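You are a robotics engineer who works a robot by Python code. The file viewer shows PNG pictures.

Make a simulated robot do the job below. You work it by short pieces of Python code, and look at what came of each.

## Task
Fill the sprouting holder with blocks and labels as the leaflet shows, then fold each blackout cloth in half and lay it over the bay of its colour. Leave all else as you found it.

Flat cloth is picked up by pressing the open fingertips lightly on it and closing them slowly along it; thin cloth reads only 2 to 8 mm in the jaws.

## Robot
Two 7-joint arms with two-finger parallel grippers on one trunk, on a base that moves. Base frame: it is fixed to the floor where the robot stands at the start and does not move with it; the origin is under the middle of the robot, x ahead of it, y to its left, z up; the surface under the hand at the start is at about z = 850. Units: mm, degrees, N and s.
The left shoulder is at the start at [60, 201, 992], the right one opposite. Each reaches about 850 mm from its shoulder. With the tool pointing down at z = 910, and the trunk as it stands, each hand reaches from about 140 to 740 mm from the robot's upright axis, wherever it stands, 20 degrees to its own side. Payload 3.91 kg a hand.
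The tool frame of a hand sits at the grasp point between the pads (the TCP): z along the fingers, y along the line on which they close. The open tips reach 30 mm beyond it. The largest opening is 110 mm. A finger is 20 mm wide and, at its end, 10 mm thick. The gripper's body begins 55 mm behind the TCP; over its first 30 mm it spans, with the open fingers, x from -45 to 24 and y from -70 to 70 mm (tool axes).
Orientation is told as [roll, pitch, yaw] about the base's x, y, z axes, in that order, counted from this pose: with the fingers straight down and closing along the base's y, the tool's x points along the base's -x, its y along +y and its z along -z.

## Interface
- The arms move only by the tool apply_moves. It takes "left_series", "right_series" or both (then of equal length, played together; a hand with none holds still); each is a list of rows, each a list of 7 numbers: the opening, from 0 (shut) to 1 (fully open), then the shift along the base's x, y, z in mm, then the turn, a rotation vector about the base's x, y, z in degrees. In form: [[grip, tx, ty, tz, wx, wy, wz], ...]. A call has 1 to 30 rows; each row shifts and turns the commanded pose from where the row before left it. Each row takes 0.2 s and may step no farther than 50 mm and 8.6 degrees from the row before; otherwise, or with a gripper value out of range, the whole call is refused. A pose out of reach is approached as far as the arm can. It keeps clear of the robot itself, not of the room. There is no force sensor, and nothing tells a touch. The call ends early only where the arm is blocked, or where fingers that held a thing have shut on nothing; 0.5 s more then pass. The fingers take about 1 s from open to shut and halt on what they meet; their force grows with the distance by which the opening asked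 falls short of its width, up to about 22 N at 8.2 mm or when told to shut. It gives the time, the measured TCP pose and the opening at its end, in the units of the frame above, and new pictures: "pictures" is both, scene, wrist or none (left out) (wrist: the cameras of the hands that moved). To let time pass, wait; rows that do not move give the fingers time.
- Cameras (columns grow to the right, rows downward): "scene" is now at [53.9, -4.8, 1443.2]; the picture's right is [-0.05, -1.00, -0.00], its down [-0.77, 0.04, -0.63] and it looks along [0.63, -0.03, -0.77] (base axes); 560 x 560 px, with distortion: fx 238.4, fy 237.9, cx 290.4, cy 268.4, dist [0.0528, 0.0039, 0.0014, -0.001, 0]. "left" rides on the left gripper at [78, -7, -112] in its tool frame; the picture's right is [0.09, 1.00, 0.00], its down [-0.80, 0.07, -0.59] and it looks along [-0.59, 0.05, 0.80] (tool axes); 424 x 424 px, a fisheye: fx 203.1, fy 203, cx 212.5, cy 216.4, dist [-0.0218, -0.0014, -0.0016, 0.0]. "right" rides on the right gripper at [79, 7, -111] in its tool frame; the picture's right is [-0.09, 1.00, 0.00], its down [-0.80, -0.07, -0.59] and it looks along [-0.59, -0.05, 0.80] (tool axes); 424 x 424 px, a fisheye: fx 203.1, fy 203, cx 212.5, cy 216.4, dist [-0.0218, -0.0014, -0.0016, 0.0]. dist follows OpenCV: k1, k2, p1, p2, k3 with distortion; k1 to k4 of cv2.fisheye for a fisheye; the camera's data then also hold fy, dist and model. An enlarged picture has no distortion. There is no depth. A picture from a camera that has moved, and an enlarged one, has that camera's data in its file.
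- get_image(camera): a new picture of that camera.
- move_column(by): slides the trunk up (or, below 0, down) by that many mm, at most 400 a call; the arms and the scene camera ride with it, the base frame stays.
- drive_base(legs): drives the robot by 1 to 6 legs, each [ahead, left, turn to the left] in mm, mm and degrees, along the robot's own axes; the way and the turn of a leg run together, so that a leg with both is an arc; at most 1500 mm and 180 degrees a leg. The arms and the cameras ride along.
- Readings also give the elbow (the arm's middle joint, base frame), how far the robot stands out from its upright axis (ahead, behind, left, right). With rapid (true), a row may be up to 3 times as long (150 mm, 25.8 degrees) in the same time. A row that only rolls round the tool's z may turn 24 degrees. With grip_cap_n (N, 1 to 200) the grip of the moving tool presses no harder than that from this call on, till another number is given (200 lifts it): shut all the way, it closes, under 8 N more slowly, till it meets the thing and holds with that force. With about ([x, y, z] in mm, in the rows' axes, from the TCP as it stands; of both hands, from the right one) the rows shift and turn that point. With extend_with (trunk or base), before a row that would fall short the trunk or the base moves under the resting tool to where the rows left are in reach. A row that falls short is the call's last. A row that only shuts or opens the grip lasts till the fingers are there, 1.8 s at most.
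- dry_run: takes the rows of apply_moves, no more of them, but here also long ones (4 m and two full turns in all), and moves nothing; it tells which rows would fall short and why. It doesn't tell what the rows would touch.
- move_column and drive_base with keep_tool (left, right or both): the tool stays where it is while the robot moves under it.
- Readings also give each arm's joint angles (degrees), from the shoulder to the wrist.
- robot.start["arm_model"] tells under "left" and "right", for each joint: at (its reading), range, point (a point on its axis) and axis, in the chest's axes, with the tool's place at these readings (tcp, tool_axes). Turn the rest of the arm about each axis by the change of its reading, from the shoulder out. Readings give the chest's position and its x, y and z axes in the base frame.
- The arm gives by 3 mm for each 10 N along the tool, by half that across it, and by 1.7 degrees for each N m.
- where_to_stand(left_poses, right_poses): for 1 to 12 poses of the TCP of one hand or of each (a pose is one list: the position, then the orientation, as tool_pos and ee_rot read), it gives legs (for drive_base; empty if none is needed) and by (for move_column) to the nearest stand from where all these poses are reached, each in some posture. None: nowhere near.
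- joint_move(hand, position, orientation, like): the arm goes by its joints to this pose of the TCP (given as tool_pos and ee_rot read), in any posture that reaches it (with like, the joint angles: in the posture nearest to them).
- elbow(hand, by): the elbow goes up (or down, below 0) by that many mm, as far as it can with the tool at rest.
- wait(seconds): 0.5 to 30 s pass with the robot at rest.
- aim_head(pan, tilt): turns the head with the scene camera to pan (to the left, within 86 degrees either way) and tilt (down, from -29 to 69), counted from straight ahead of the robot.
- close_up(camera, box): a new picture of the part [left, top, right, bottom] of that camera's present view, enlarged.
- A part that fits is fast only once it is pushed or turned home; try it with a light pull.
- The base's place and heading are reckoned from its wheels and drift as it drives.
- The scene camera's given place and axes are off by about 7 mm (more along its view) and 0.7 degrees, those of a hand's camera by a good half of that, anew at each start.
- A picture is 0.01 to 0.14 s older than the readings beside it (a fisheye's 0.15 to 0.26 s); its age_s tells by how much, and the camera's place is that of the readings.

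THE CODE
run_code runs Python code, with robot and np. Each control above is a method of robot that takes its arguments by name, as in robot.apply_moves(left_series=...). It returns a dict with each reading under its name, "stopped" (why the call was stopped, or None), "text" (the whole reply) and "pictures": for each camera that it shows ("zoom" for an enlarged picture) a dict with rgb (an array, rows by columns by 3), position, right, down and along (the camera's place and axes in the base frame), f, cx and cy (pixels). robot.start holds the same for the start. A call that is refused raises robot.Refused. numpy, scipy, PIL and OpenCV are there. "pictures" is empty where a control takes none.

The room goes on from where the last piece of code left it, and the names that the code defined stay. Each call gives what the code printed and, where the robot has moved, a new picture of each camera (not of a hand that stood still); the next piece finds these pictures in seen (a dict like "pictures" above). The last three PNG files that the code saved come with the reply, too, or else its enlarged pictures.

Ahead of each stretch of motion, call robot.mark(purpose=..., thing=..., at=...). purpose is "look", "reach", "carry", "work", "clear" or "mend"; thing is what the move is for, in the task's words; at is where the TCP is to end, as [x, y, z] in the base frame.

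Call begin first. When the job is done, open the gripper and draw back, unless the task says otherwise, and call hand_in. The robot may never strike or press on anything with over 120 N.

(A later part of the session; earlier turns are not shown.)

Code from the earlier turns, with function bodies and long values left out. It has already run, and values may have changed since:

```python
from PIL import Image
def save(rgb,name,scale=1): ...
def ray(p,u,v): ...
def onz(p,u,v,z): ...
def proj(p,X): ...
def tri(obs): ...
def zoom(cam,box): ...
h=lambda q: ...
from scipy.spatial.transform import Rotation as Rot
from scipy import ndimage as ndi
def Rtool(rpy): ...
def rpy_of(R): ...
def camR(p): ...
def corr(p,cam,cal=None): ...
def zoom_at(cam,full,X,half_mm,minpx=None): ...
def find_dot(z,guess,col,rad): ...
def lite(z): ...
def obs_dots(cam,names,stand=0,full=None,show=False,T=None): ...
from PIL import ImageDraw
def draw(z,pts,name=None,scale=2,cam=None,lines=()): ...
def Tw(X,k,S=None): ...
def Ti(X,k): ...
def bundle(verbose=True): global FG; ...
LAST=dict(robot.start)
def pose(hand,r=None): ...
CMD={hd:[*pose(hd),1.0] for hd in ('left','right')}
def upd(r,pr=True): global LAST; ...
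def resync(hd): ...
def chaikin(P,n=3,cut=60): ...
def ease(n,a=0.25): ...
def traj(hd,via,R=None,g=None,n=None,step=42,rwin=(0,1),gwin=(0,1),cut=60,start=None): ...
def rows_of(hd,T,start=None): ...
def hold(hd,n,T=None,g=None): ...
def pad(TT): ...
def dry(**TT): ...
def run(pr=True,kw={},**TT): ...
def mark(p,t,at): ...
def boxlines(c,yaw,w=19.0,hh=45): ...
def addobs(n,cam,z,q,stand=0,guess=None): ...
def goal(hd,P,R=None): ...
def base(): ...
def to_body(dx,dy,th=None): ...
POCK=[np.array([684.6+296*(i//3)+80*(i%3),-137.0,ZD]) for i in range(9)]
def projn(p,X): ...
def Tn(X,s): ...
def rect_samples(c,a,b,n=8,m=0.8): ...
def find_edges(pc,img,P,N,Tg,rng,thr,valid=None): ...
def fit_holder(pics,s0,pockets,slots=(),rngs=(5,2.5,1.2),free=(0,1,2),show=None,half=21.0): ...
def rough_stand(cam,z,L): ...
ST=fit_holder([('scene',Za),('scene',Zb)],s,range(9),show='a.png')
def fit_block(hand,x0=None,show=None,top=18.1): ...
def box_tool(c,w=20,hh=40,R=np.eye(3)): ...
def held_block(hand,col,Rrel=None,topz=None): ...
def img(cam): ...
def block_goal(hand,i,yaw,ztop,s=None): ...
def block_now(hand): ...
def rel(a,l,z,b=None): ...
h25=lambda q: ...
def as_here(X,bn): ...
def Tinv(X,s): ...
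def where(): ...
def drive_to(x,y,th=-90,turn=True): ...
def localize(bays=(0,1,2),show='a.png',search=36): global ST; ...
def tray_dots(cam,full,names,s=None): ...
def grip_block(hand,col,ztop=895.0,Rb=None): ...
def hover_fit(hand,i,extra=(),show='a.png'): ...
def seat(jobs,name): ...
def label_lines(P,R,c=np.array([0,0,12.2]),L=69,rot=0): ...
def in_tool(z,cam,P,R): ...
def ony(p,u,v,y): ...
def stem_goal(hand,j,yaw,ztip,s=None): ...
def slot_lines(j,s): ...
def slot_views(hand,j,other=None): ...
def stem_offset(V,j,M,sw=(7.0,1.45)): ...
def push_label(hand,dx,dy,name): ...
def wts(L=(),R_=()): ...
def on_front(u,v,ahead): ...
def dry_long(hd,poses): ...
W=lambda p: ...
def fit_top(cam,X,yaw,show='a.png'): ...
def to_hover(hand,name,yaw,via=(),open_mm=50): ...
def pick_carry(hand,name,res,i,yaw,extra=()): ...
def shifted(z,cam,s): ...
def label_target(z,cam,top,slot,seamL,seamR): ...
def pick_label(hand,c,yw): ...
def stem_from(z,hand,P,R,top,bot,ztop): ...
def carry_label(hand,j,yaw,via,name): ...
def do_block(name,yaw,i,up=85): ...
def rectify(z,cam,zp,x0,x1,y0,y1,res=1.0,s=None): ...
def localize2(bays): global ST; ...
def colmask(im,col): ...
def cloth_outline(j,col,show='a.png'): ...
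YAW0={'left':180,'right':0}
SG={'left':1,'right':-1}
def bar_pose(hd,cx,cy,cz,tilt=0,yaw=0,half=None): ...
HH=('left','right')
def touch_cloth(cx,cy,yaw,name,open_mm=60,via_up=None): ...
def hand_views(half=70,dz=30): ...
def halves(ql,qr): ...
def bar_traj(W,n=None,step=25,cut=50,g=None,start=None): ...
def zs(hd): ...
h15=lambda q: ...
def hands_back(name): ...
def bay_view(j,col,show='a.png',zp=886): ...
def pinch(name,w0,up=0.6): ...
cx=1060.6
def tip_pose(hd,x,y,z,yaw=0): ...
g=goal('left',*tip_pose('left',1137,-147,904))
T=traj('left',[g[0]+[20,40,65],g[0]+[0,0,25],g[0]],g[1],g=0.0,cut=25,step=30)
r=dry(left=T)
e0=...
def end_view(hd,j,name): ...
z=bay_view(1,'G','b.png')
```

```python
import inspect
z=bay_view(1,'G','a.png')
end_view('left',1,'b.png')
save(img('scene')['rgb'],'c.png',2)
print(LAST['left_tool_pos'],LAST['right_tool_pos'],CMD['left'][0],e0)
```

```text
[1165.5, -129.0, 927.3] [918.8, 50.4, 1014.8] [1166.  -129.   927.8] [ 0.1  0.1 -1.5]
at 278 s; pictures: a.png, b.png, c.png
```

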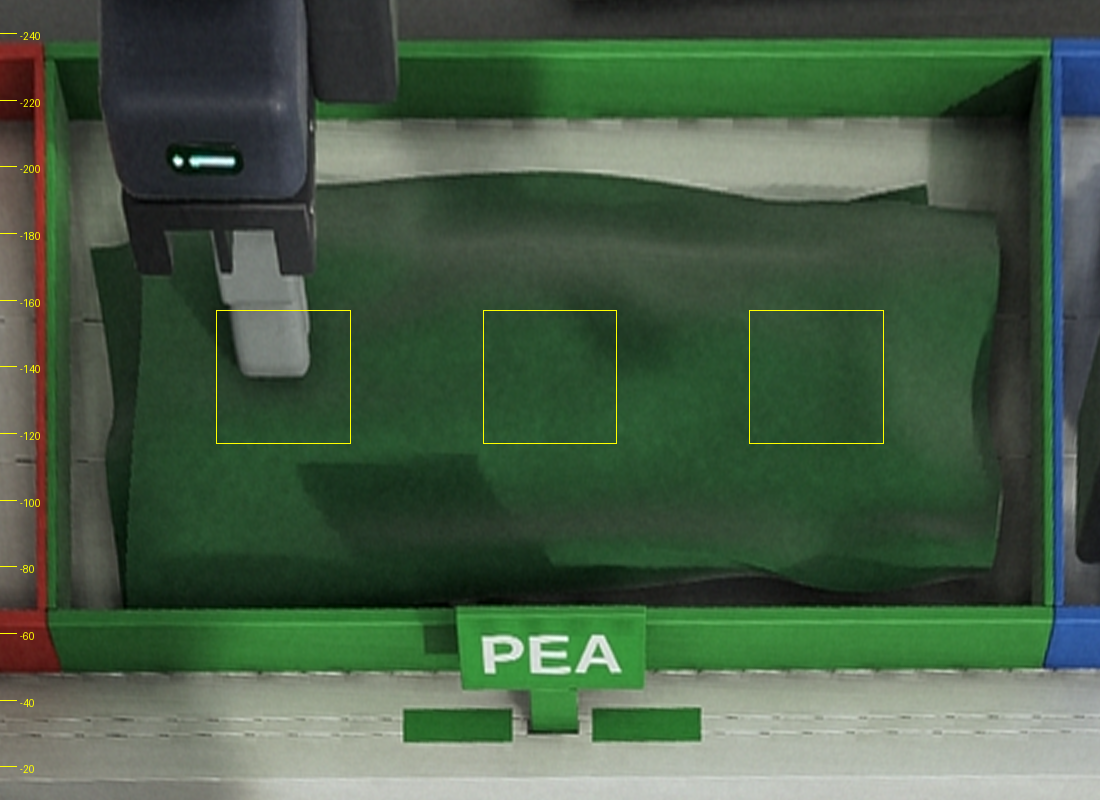

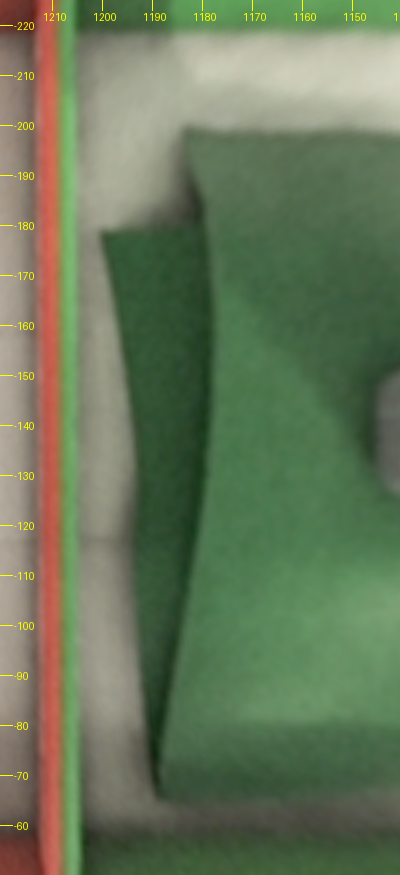

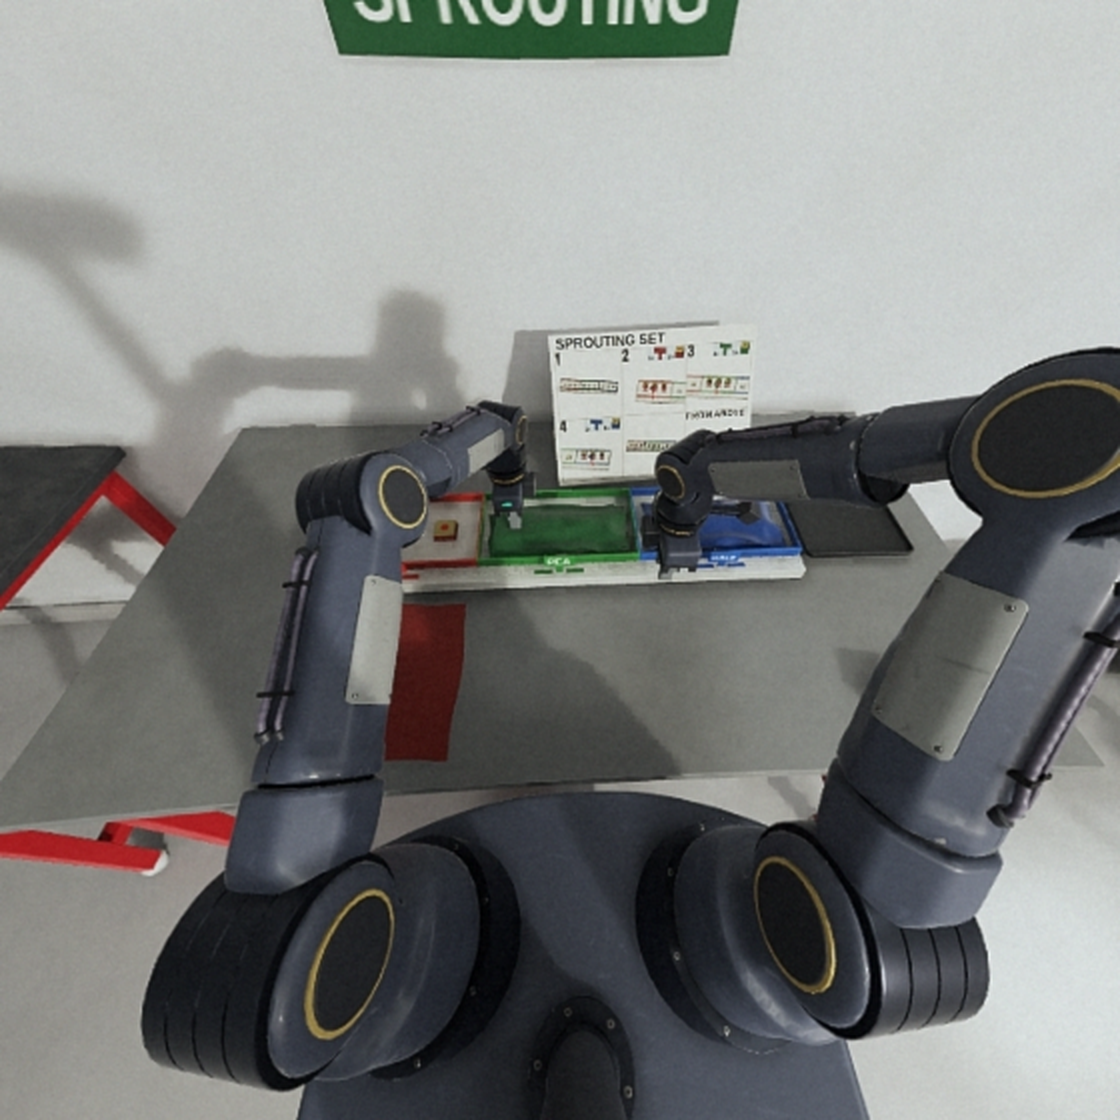

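```python
def edge_pose(hd,x,y,z,tilt):
    """shut fingers leaning by tilt; (x,y,z) is the middle of their lowest (near) edge"""
    R=Rot.from_euler('z',ST[2],degrees=True).as_matrix()@Rot.from_euler('x',-tilt,degrees=True).as_matrix()@Rtool([0,0,YAW0[hd]])
    t=np.radians(tilt); tip=Tn([x,y-10*np.cos(t),z+10*np.sin(t)],ST); return tip-30*R[:,2],R
print(YAW0, pose('left')[1].round(2))
P,R=edge_pose('left',1162,-193,885,14); print(P,R.round(2))
G=goal('left',P,R); P0=CMD['left'][0]
T=traj('left',[P0+[0,0,28],G[0]+[0,4,42],G[0]],G[1],cut=14,step=16,rwin=(0.15,0.75))
dry(left=T); print(np.array([t[0] for t in T]).round(0))
```

```text
{'left': 180, 'right': 0} [[ 1.  0.  0.]
 [ 0. -1. -0.]
 [ 0.  0. -1.]]
[1185.5 -187.4  916.5] [[ 1.  -0.  -0. ]
 [-0.  -1.  -0.2]
 [ 0.   0.2 -1. ]]
dry 10 rows: every row is in reach
[[1166. -129.  933.]
 [1166. -129.  944.]
 [1169. -136.  955.]
 [1173. -149.  957.]
 [1178. -163.  958.]
 [1183. -176.  958.]
 [1186. -184.  947.]
 [1186. -186.  933.]
 [1186. -187.  922.]
 [1186. -187.  917.]]
at 278 s; pictures: scene
```

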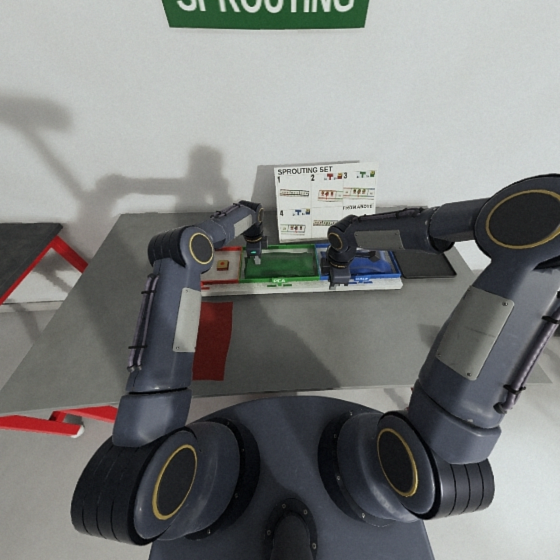

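```python
mark('mend','green cloth',P); run(left=T)
e0=pose('left')[0]-CMD['left'][0]; print(e0,LAST['left_tool_pos'])
end_view('left',1,'a.png')
Pp,Rr=pose('left'); save(zoom_at('left',img('left'),Pp+Rr@[0,0,30],55)['rgb'],'b.png',2)
```

```text
t 280.2 stopped None base [1070.7, 526.9, -89.6] chest [1066.0, 523.3, 1142.1]
  left [1185.2, -186.7, 915.8] [13.7, -0.2, -180.0] w 0.0 q [-6.3, 75.2, 1.2, 41.3, -27.3, 54.3, -71.9] elb [1265.0, 143.0, 1236.0]
  right [918.9, 50.4, 1014.8] [-5.1, -0.1, -0.1] w 18.3 q [-3.4, 33.8, 9.9, 103.1, -36.1, 48.3, -53.4] elb [780.0, 277.0, 1410.0]
  err left [-0.7  0.7 -1.2] [0.1 0.  0.2]
[-0.7  0.7 -1.2] [1185.2, -186.7, 915.8]
at 280 s; pictures: scene, left, a.png, b.png
```

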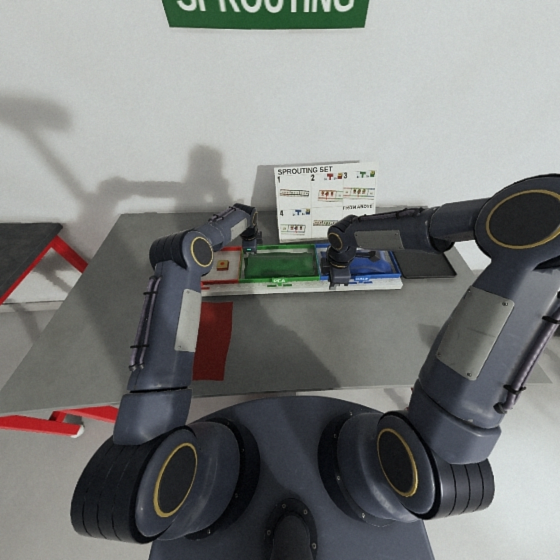

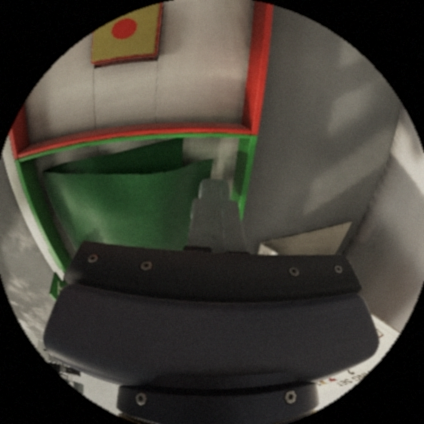

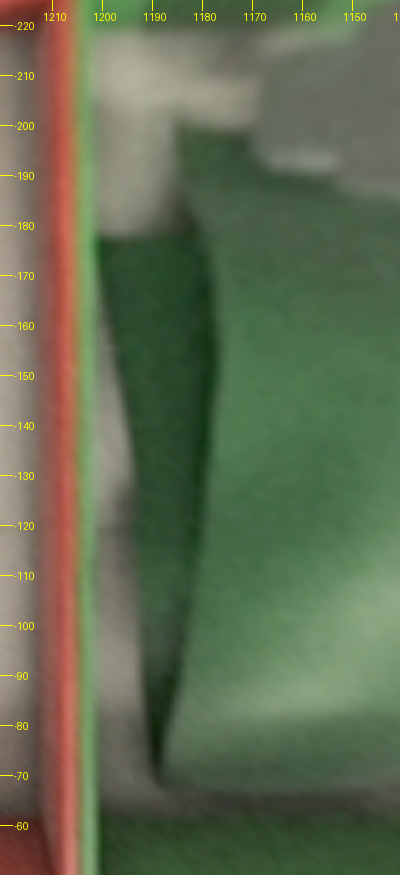

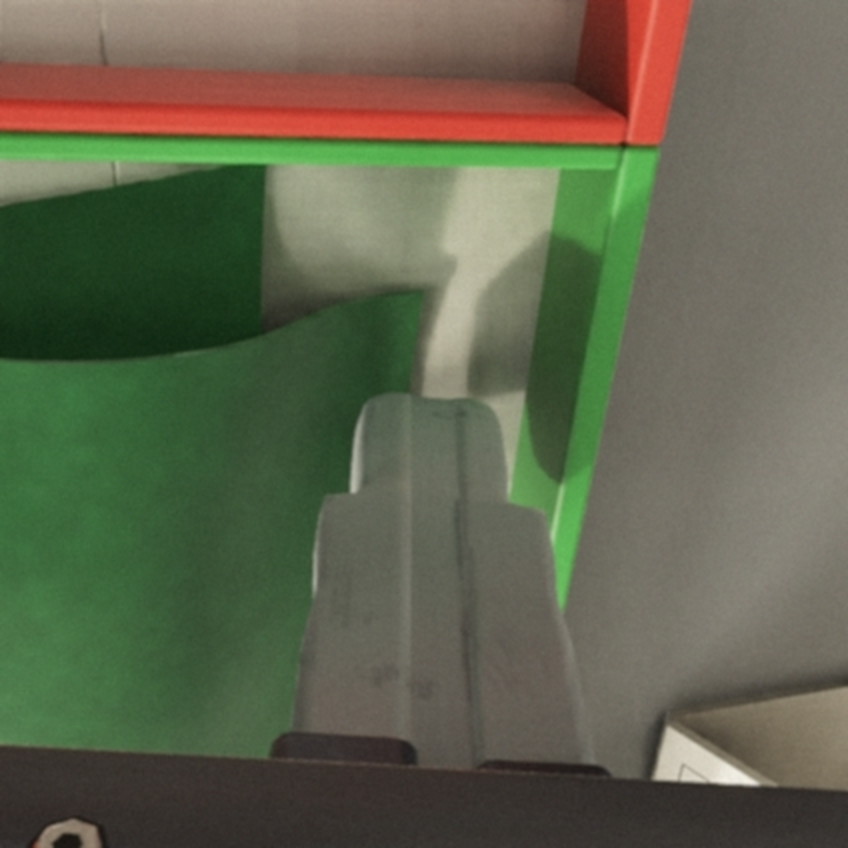

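```python
P,R=edge_pose('left',1162,-191,878.3,14); G=goal('left',P,R)
mark('mend','green cloth',P); run(left=traj('left',G[0],n=2))
print('lag',pose('left')[0]-CMD['left'][0]-e0)
Pp,Rr=pose('left'); save(zoom_at('left',img('left'),Pp+Rr@[0,0,30],55)['rgb'],'b.png',2)
```

```text
t 280.7 stopped None base [1070.7, 526.9, -89.6] chest [1065.9, 523.7, 1142.2]
  left [1185.3, -186.6, 913.0] [13.9, -0.3, -180.0] w 0.0 q [-6.2, 75.4, 1.2, 41.4, -27.3, 53.7, -71.8] elb [1266.0, 142.0, 1234.0]
  right [918.8, 50.6, 1015.0] [-5.1, -0.1, -0.1] w 18.3 q [-3.4, 33.8, 9.9, 103.0, -36.1, 48.3, -53.4] elb [780.0, 277.0, 1410.0]
  err left [-0.9 -0.5  2. ] [-0.1  0.1  0.2]
lag [-0.2 -1.2  3.2]
at 281 s; pictures: scene, b.png
```

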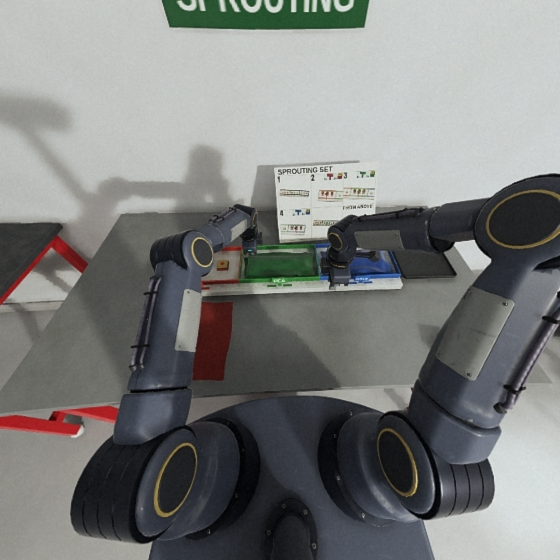

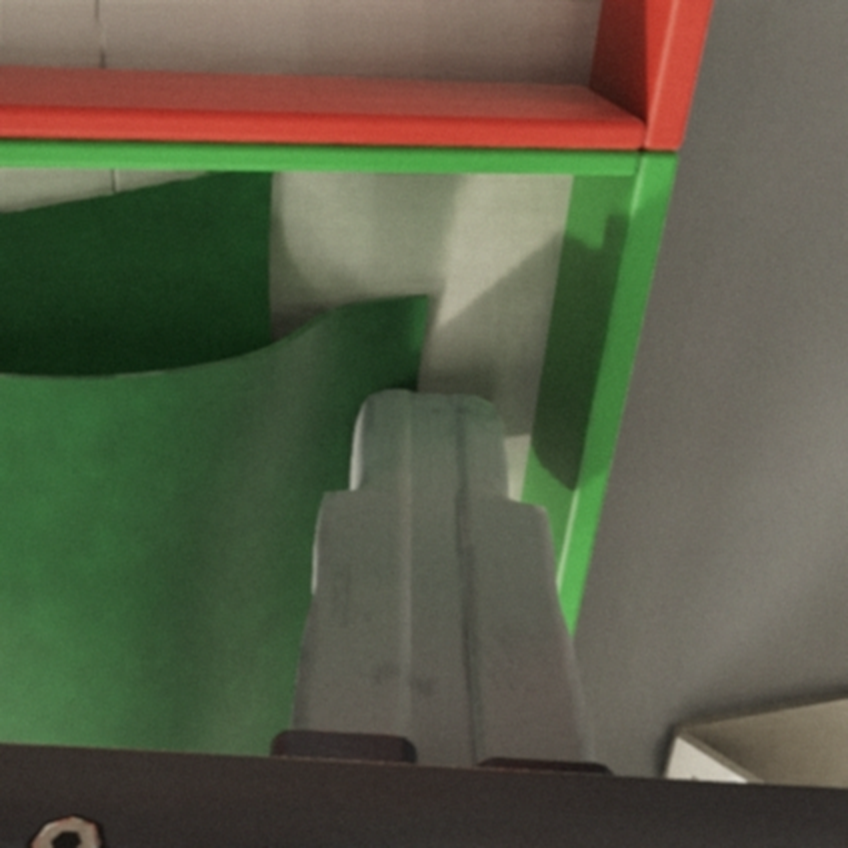

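```python
P0=CMD['left'][0].copy()
T=[(P0+[1,0,1.5],CMD['left'][1],0)]+[(P0+np.array([1+16*s,9*s,1.7]),CMD['left'][1],0) for s in ease(6)]
mark('mend','green cloth',pose('left')[0]+[17,9,0]); run(left=T)
print('lag',pose('left')[0]-CMD['left'][0]-e0)
z=bay_view(1,'G','a.png')
Pp,Rr=pose('left'); save(zoom_at('left',img('left'),Pp+Rr@[0,-30,30],85)['rgb'],'b.png',2)
```

```text
t 282.4 stopped None base [1070.7, 526.9, -89.6] chest [1066.0, 523.6, 1142.1]
  left [1202.7, -176.7, 913.1] [13.8, -0.2, -180.0] w 0.0 q [-4.8, 72.3, 0.9, 46.8, -27.6, 51.2, -72.0] elb [1279.0, 146.0, 1248.0]
  right [918.8, 50.4, 1014.8] [-5.1, -0.1, -0.1] w 18.3 q [-3.4, 33.9, 9.9, 103.0, -36.1, 48.3, -53.4] elb [780.0, 277.0, 1410.0]
  err left [-0.5  0.4  0.4] [0.  0.  0.2]
lag [ 0.2 -0.3  1.6]
at 282 s; pictures: scene, left, a.png, b.png
```

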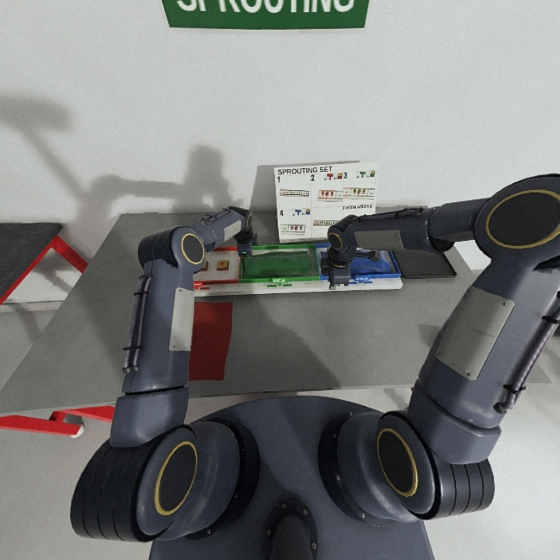

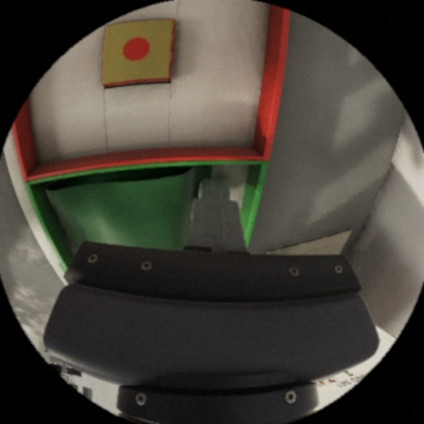

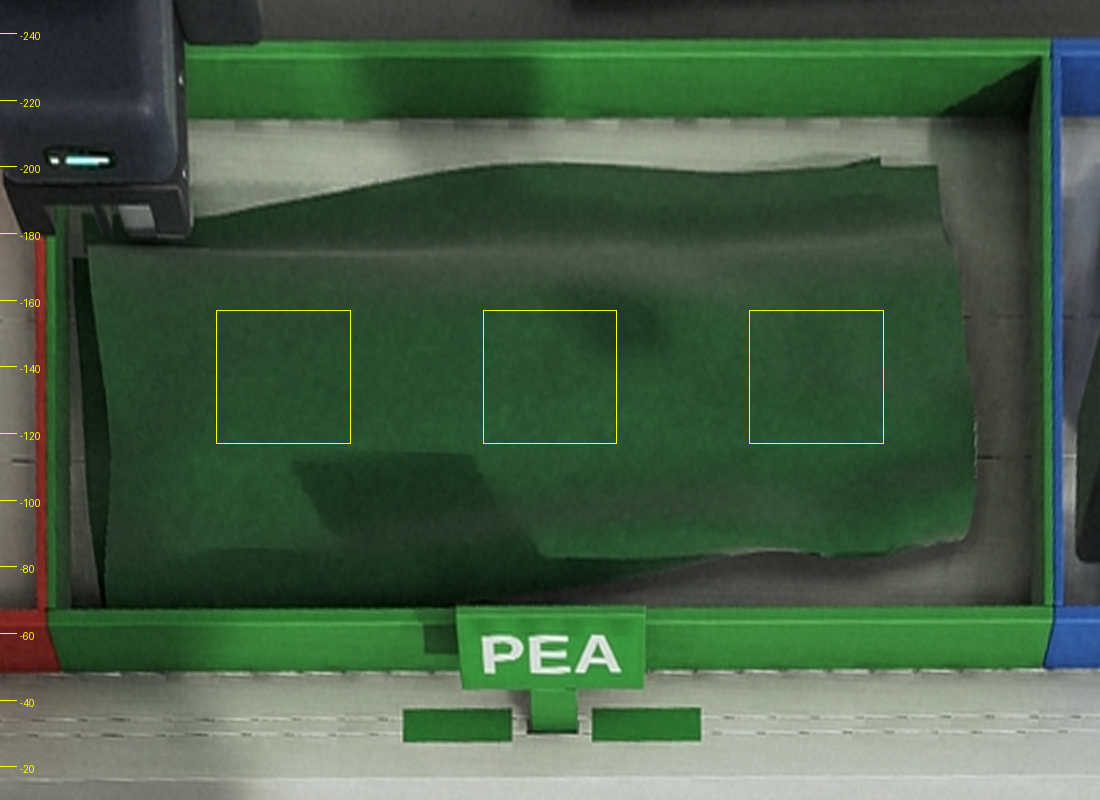

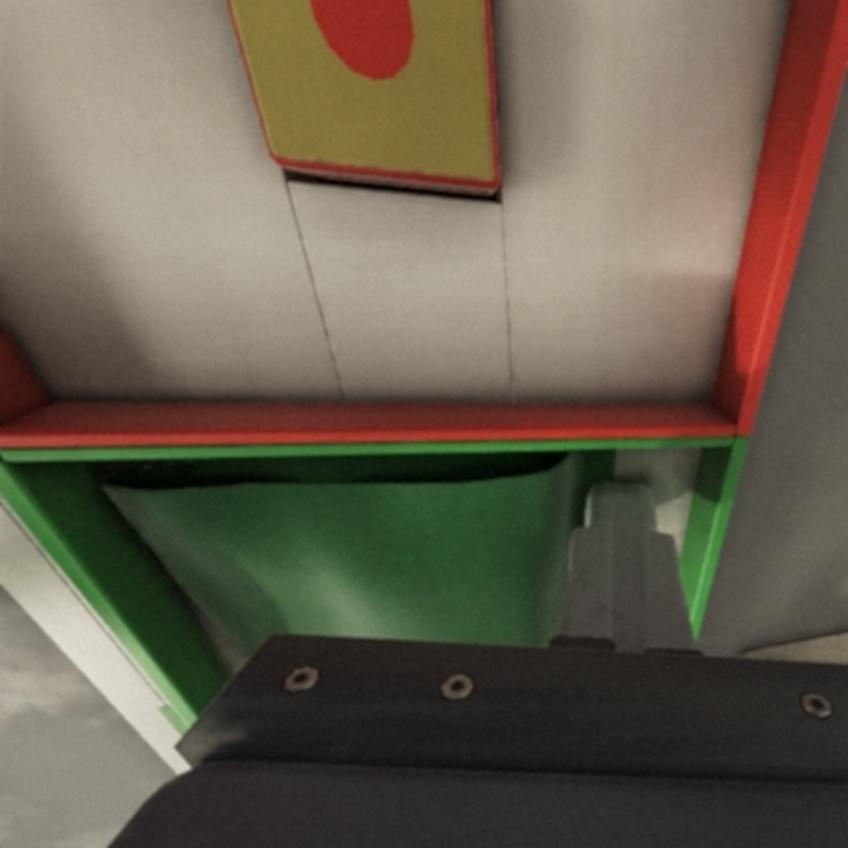

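```python
hd0=base()[2]; P0=CMD['left'][0].copy()
TL=traj('left',[P0+[-2,0,85],rel(380,160,1010)],Rtool([0,0,hd0+90+YAW0['left']]),g=60/110,cut=45,step=42,rwin=(0.2,0.9),gwin=(0.3,1))
TL=[(P0+[0,0,4],CMD['left'][1],0)]+TL
TR=traj('right',[rel(380,-160,1010)],Rtool([0,0,hd0+90+YAW0['right']]),g=60/110,n=len(TL))
print(np.array([t[0] for t in TL]).round(0)); dry(left=TL,right=TR)
mark('clear','green cloth',TL[-1][0]); run(left=TL,right=TR)
z=bay_view(1,'G','a.png')
```

```text
[[1203. -177.  917.]
 [1203. -177.  925.]
 [1202. -177.  951.]
 [1203. -166.  988.]
 [1206. -128. 1000.]
 [1210.  -89. 1001.]
 [1214.  -49. 1003.]
 [1218.   -9. 1004.]
 [1222.   31. 1006.]
 [1226.   70. 1007.]
 [1230.  110. 1009.]
 [1232.  135. 1010.]
 [1233.  148. 1010.]]
dry 13 rows: every row is in reach
t 285.5 stopped None base [1070.7, 526.9, -89.6] chest [1066.3, 524.7, 1142.1]
  left [1233.2, 149.3, 1009.5] [0.3, 0.1, -179.5] w 60.1 q [-11.6, 24.0, -1.1, 120.1, -29.1, 43.2, -56.5] elb [1348.0, 333.0, 1442.0]
  right [912.8, 145.7, 1009.5] [0.0, 0.0, 0.3] w 59.3 q [-3.4, 25.4, 10.5, 119.2, -34.5, 45.9, -50.5] elb [769.0, 320.0, 1432.0]
  err left [-0.1  1.3 -0.5] [-0.3 -0.1  0.1]
  err right [-0.6 -0.1 -0.5] [-0.  -0.  -0.1]
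at 285 s; pictures: scene, right, left, a.png
```

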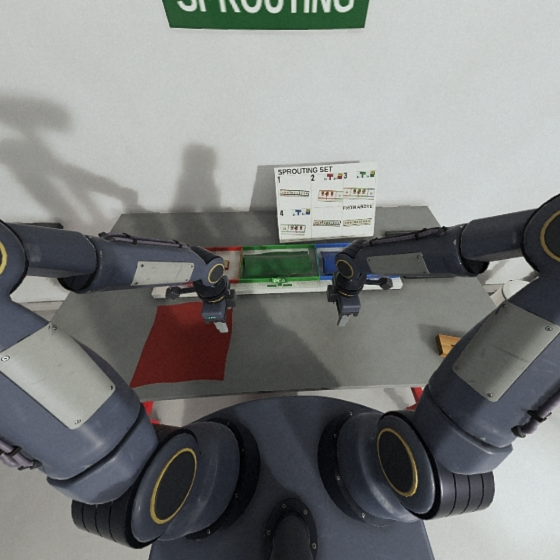

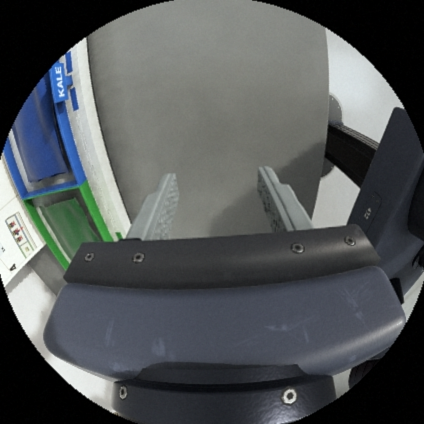

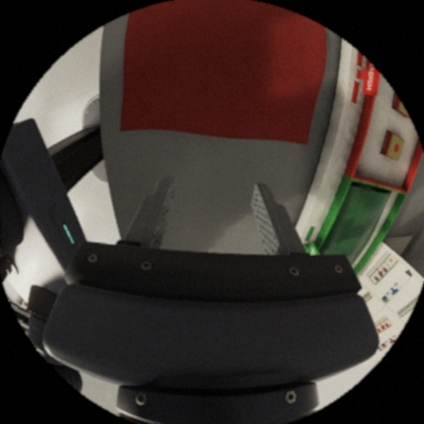

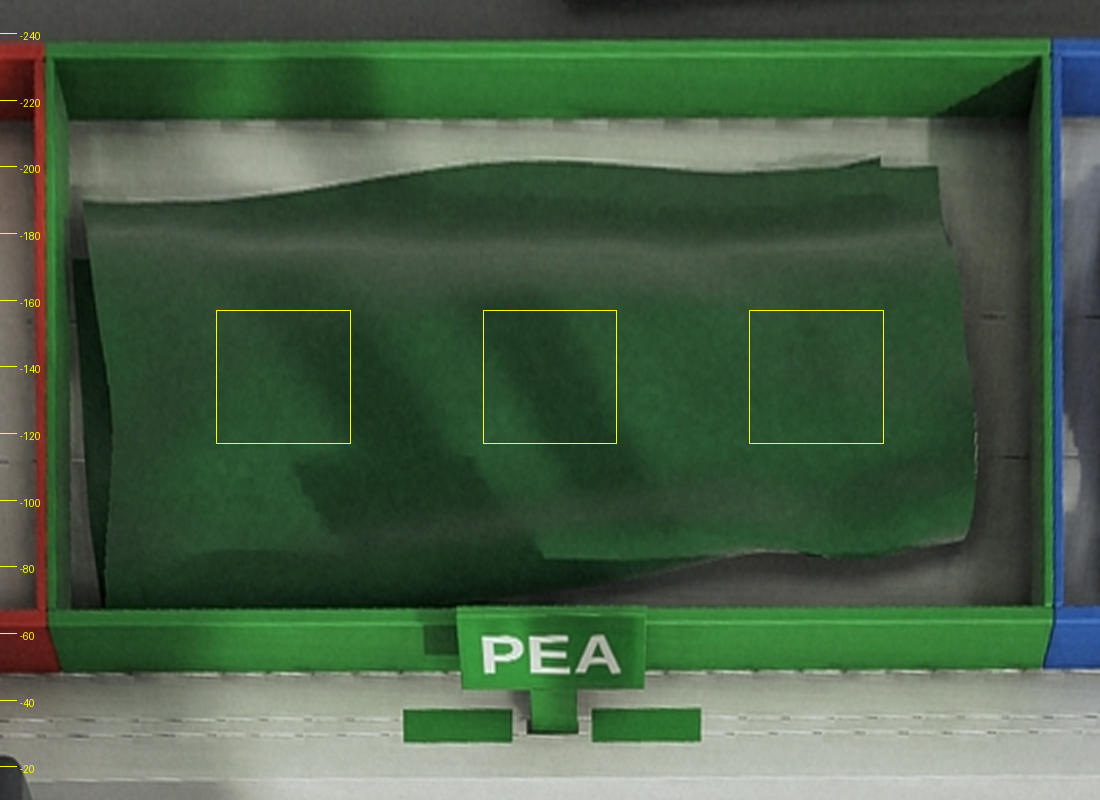

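```python
mark('reach','red cloth',Tn([1461,138,882],ST)); drive_to(1357,515,-90)
full=localize2((2,)); cs,cen,xs=cloth_outline(2,'R')
print(LAST['left_tool_pos'],LAST['right_tool_pos'],where())
```

```text
t 287.9 stopped None base [1381.4, 520.6, -89.5] chest [1386.3, 522.4, 1142.1]
  left [1554.6, 147.3, 1009.4] [0.2, 0.1, -179.2] w 60.1 q [-11.5, 24.1, -1.0, 120.0, -29.1, 43.3, -56.6] elb [1669.0, 331.0, 1442.0]
  right [1234.1, 142.6, 1009.4] [0.0, 0.0, 0.5] w 59.3 q [-3.3, 25.4, 10.5, 119.2, -34.5, 45.9, -50.5] elb [1090.0, 317.0, 1432.0]
world [1357.5  512.7  -89.5]
blocks seen 3
stand [31.4 10.8 -0.1  0. ] res 1.2 world [1349.1  510.8  -89.4]
corners [[1487.2, 11.8], [1228.8, 5.8], [1224.8, 266.6], [1484.0, 273.8]] centre [1353.5  135.2] area 67383
-115 5.4 266.6 mid 136.0
-100 6.6 265.0 mid 135.8
-50 5.4 262.2 mid 133.8
0 0.6 264.6 mid 132.6
50 4.6 263.8 mid 134.2
100 10.2 268.6 mid 139.4
115 10.2 271.8 mid 141.0
midline x 1220.0 1482.8
[1554.6, 147.3, 1009.4] [1234.1, 142.6, 1009.4] [1349.1  510.8  -89.4]
at 288 s; pictures: scene, right, left, a.png
```

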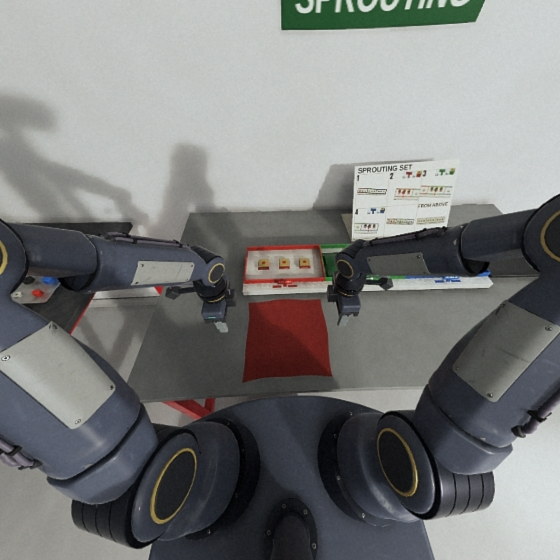

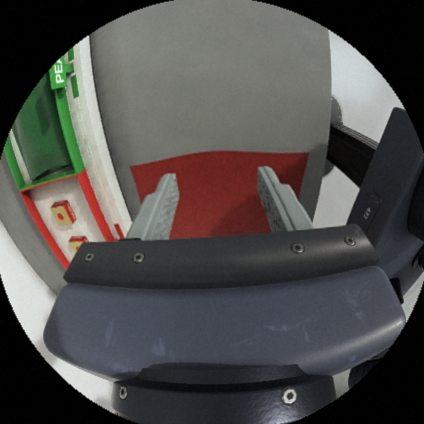

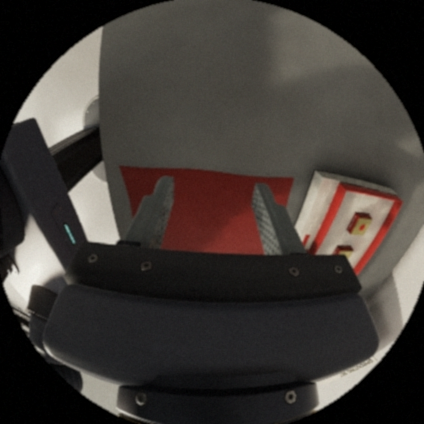

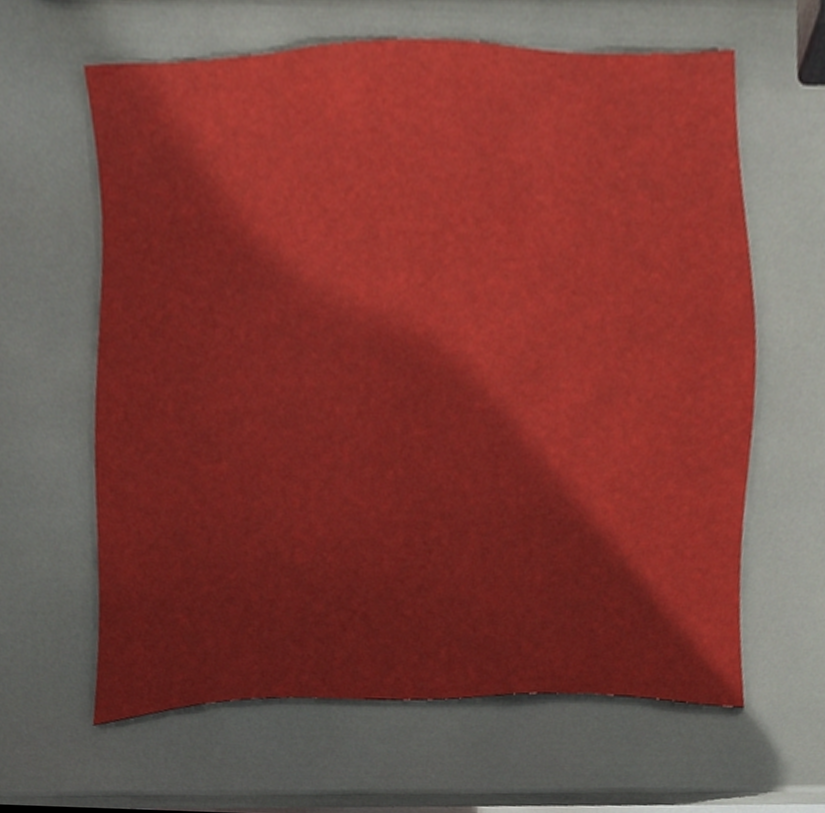

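```python
ims=[]
for hd in HH:
    x=1356+SG[hd]*125
    f=img(hd); z=zoom_at(hd,f,Tn([x,139,852],ST),150)
    im,XX,YY=rectify(z,hd,852,x-40,x+30,-10,290,0.3); I=Image.fromarray(im); d=ImageDraw.Draw(I)
    for y in range(0,290,10): d.line([(0,(y+10)/0.3),(12,(y+10)/0.3)],fill=(255,255,0)); d.text((14,(y+10)/0.3-5),str(y),fill=(255,255,0))
    m=ndi.binary_opening(colmask(im,'R'),iterations=2); Wp=np.stack([XX[m],YY[m]],1)
    print(hd,[Wp[np.argmax(Wp@[SG[hd],b])].round(1) for b in (-1,1)])
    ims.append(np.array(I))
save(np.hstack(ims),'a.png')
```

```text
left [array([1487.6,   10.4]), array([1485.2,  270.8])]
right [array([1230.1,    4.7]), array([1226.5,  265.7])]
at 288 s; pictures: a.png
```

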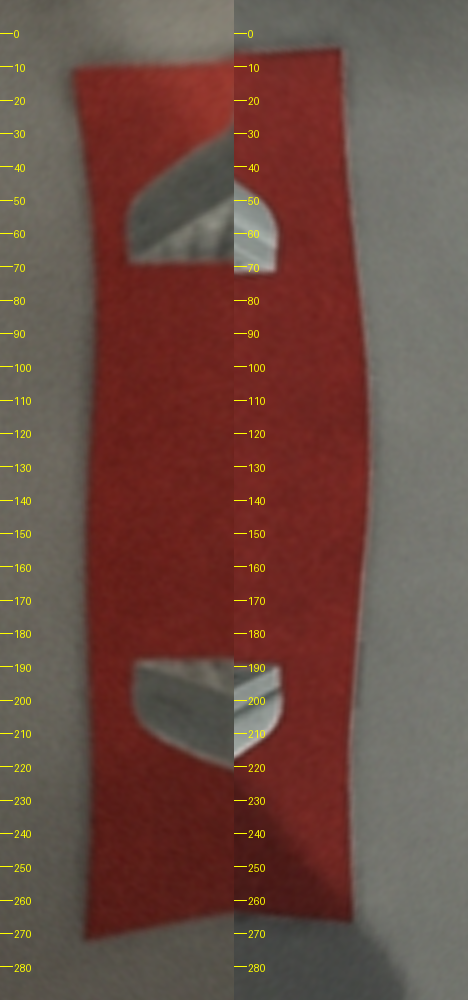

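```python
cx0,cy,yaw=1353.0,137.3,1.15
E0=touch_cloth(cx0,cy,yaw,'red cloth',open_mm=60)
for hd in HH: print(hd,Tinv(pose(hd)[0],ST))
hand_views(120,30)
```

```text
{'left': [1489.2, 149.2, 886.0], 'right': [1279.3, 145.7, 885.3]} {'left': array([-0.4,  0.2,  0. ]), 'right': array([-0.3,  0.5, -0.7])}
left [1489.3, 149.3, 881.7] lag [-0.3  0.3  2.2] w 60.1
right [1279.1, 144.8, 881.5] lag [-0.5 -0.4  2. ] w 59.3
left [1457.7  139.7  881.7]
right [1247.5  134.8  881.5]
at 290 s; pictures: scene, right, left, a.png, b.png
```

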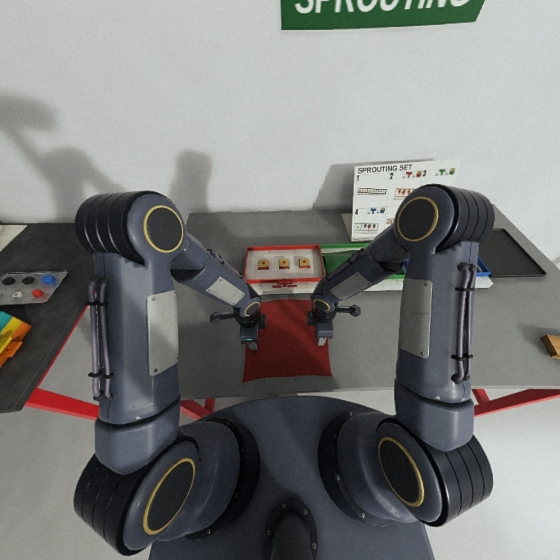

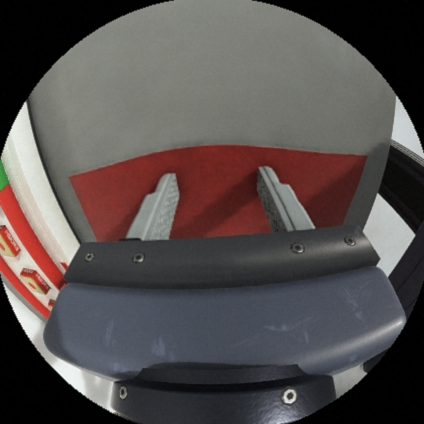

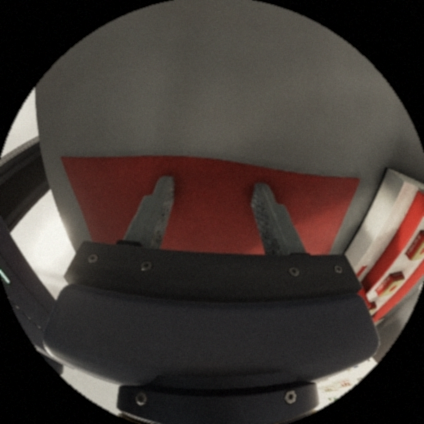

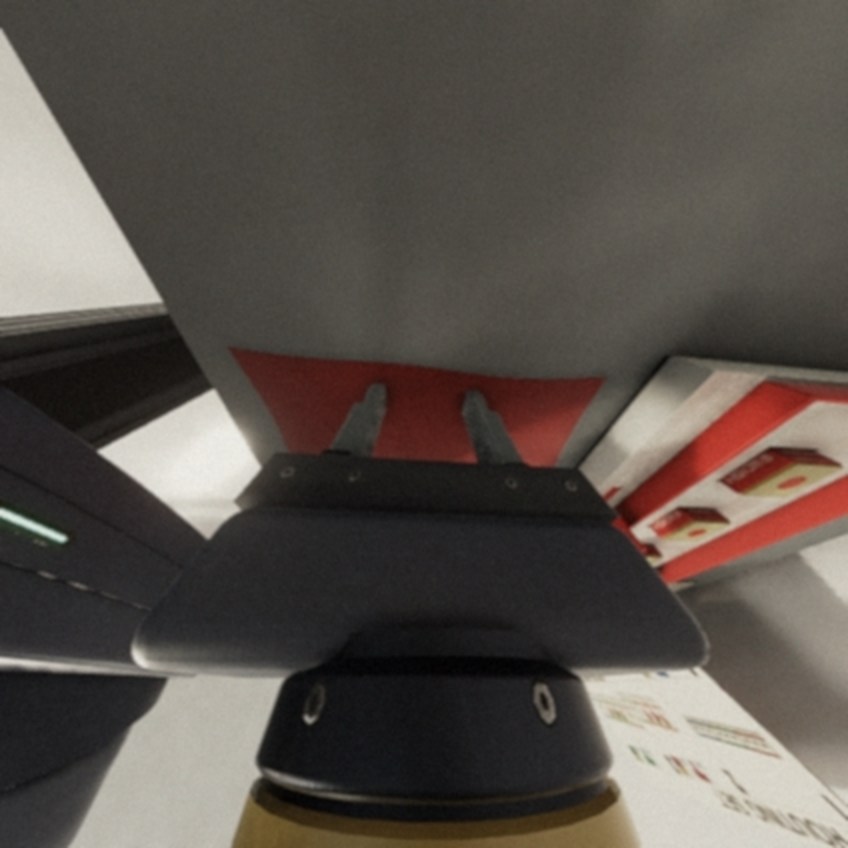

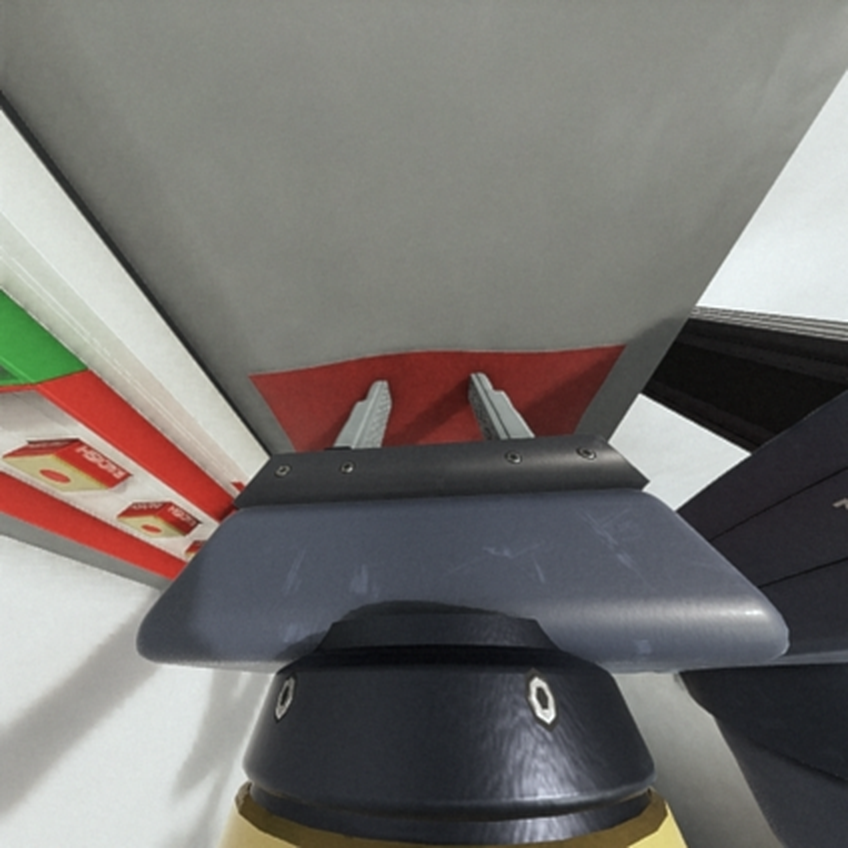

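```python
halves([(61,156.5),(360,179)],[(69,177),(368,155)])
def pinch6(name,w0,up=0.6):
    mark('work',name,CMD['left'][0]); ws=list(np.arange(w0-6,5,-6.))+[0,0,0]; n=len(ws)
    T={hd:[(CMD[hd][0]+[0,0,up*(k+1)/n],CMD[hd][1],w/110) for k,w in enumerate(ws)] for hd in HH}
    t0=LAST['t']; run(pr=False,**T); print('took',LAST['t']-t0)
    for hd in HH: print(hd,LAST[hd+'_tool_pos'],'w',LAST[hd+'_width'])
pinch6('red cloth',60)
hand_views(70,30)
```

```text
left [array([ 26.9, 131. ]), array([  29.6, -129.8])]
right [array([ -19.9, -128.6]), array([-24.3, 131.2])]
took 4.800000000000011
left [1489.1, 148.4, 881.8] w 9.0
right [1279.5, 145.0, 881.5] w 2.3
at 295 s; pictures: scene, right, left, a.png, b.png
```

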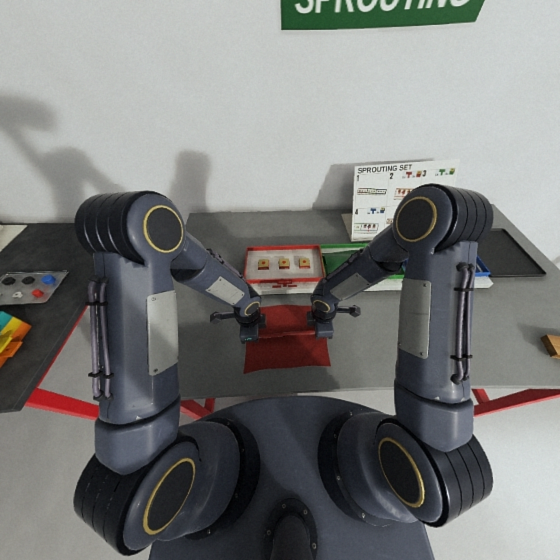

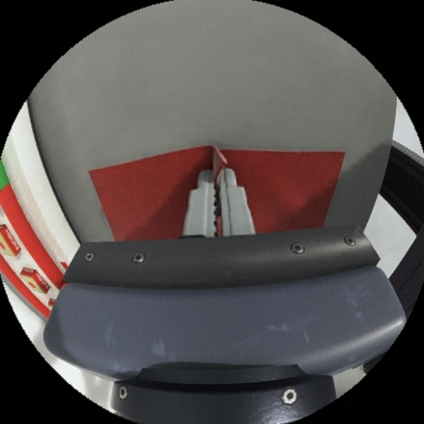

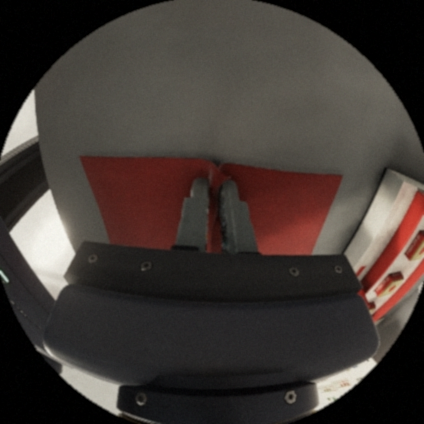

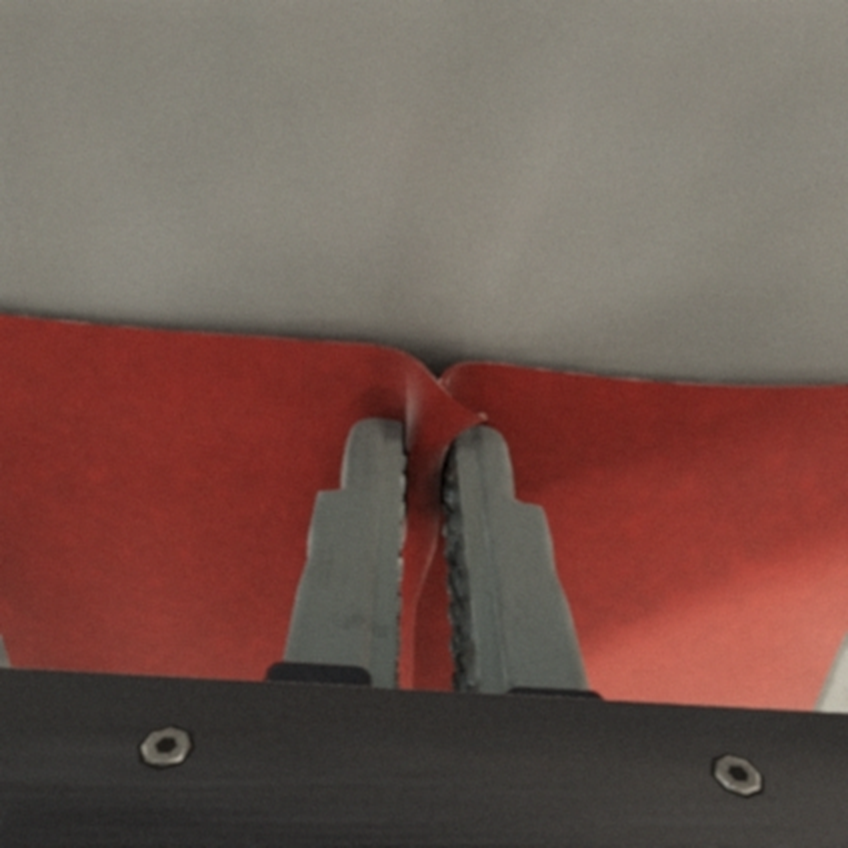

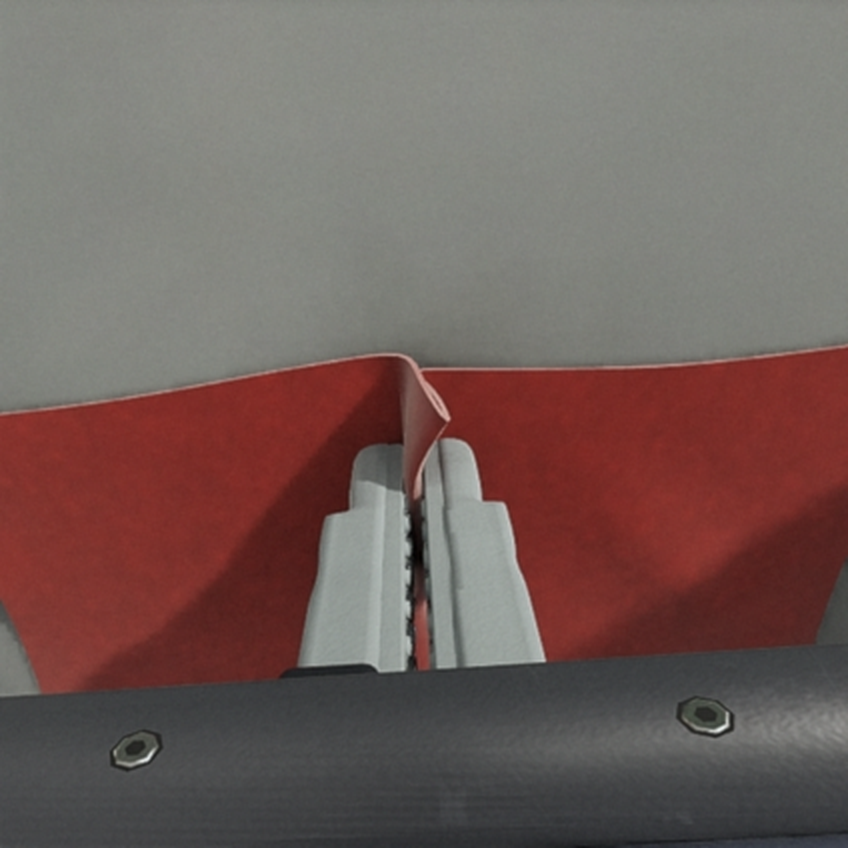

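```python
halves([(79.5,156),(343,175)],[(88.5,170),(346,152)])
cs2=cloth_outline(2,'R','c.png')
hand_views(32,20)
```

```text
left [array([ 25.6, 109.7]), array([  29.5, -107.9])]
right [array([ -22.2, -104.1]), array([-24.9, 104.6])]
corners [[1445.2, 31.8], [1262.8, 31.8], [1223.2, 238.6], [1483.2, 250.6]] centre [1354.2  146.2] area 42919
-115 150.6 238.6 mid 194.6
-100 157.0 237.8 mid 197.4
-50 29.0 236.6 mid 132.8
0 23.8 240.2 mid 132.0
50 27.4 240.2 mid 133.8
100 159.8 245.4 mid 202.6
115 155.4 248.6 mid 202.0
midline x 1259.2 1444.4
at 295 s; pictures: c.png, a.png, b.png
```

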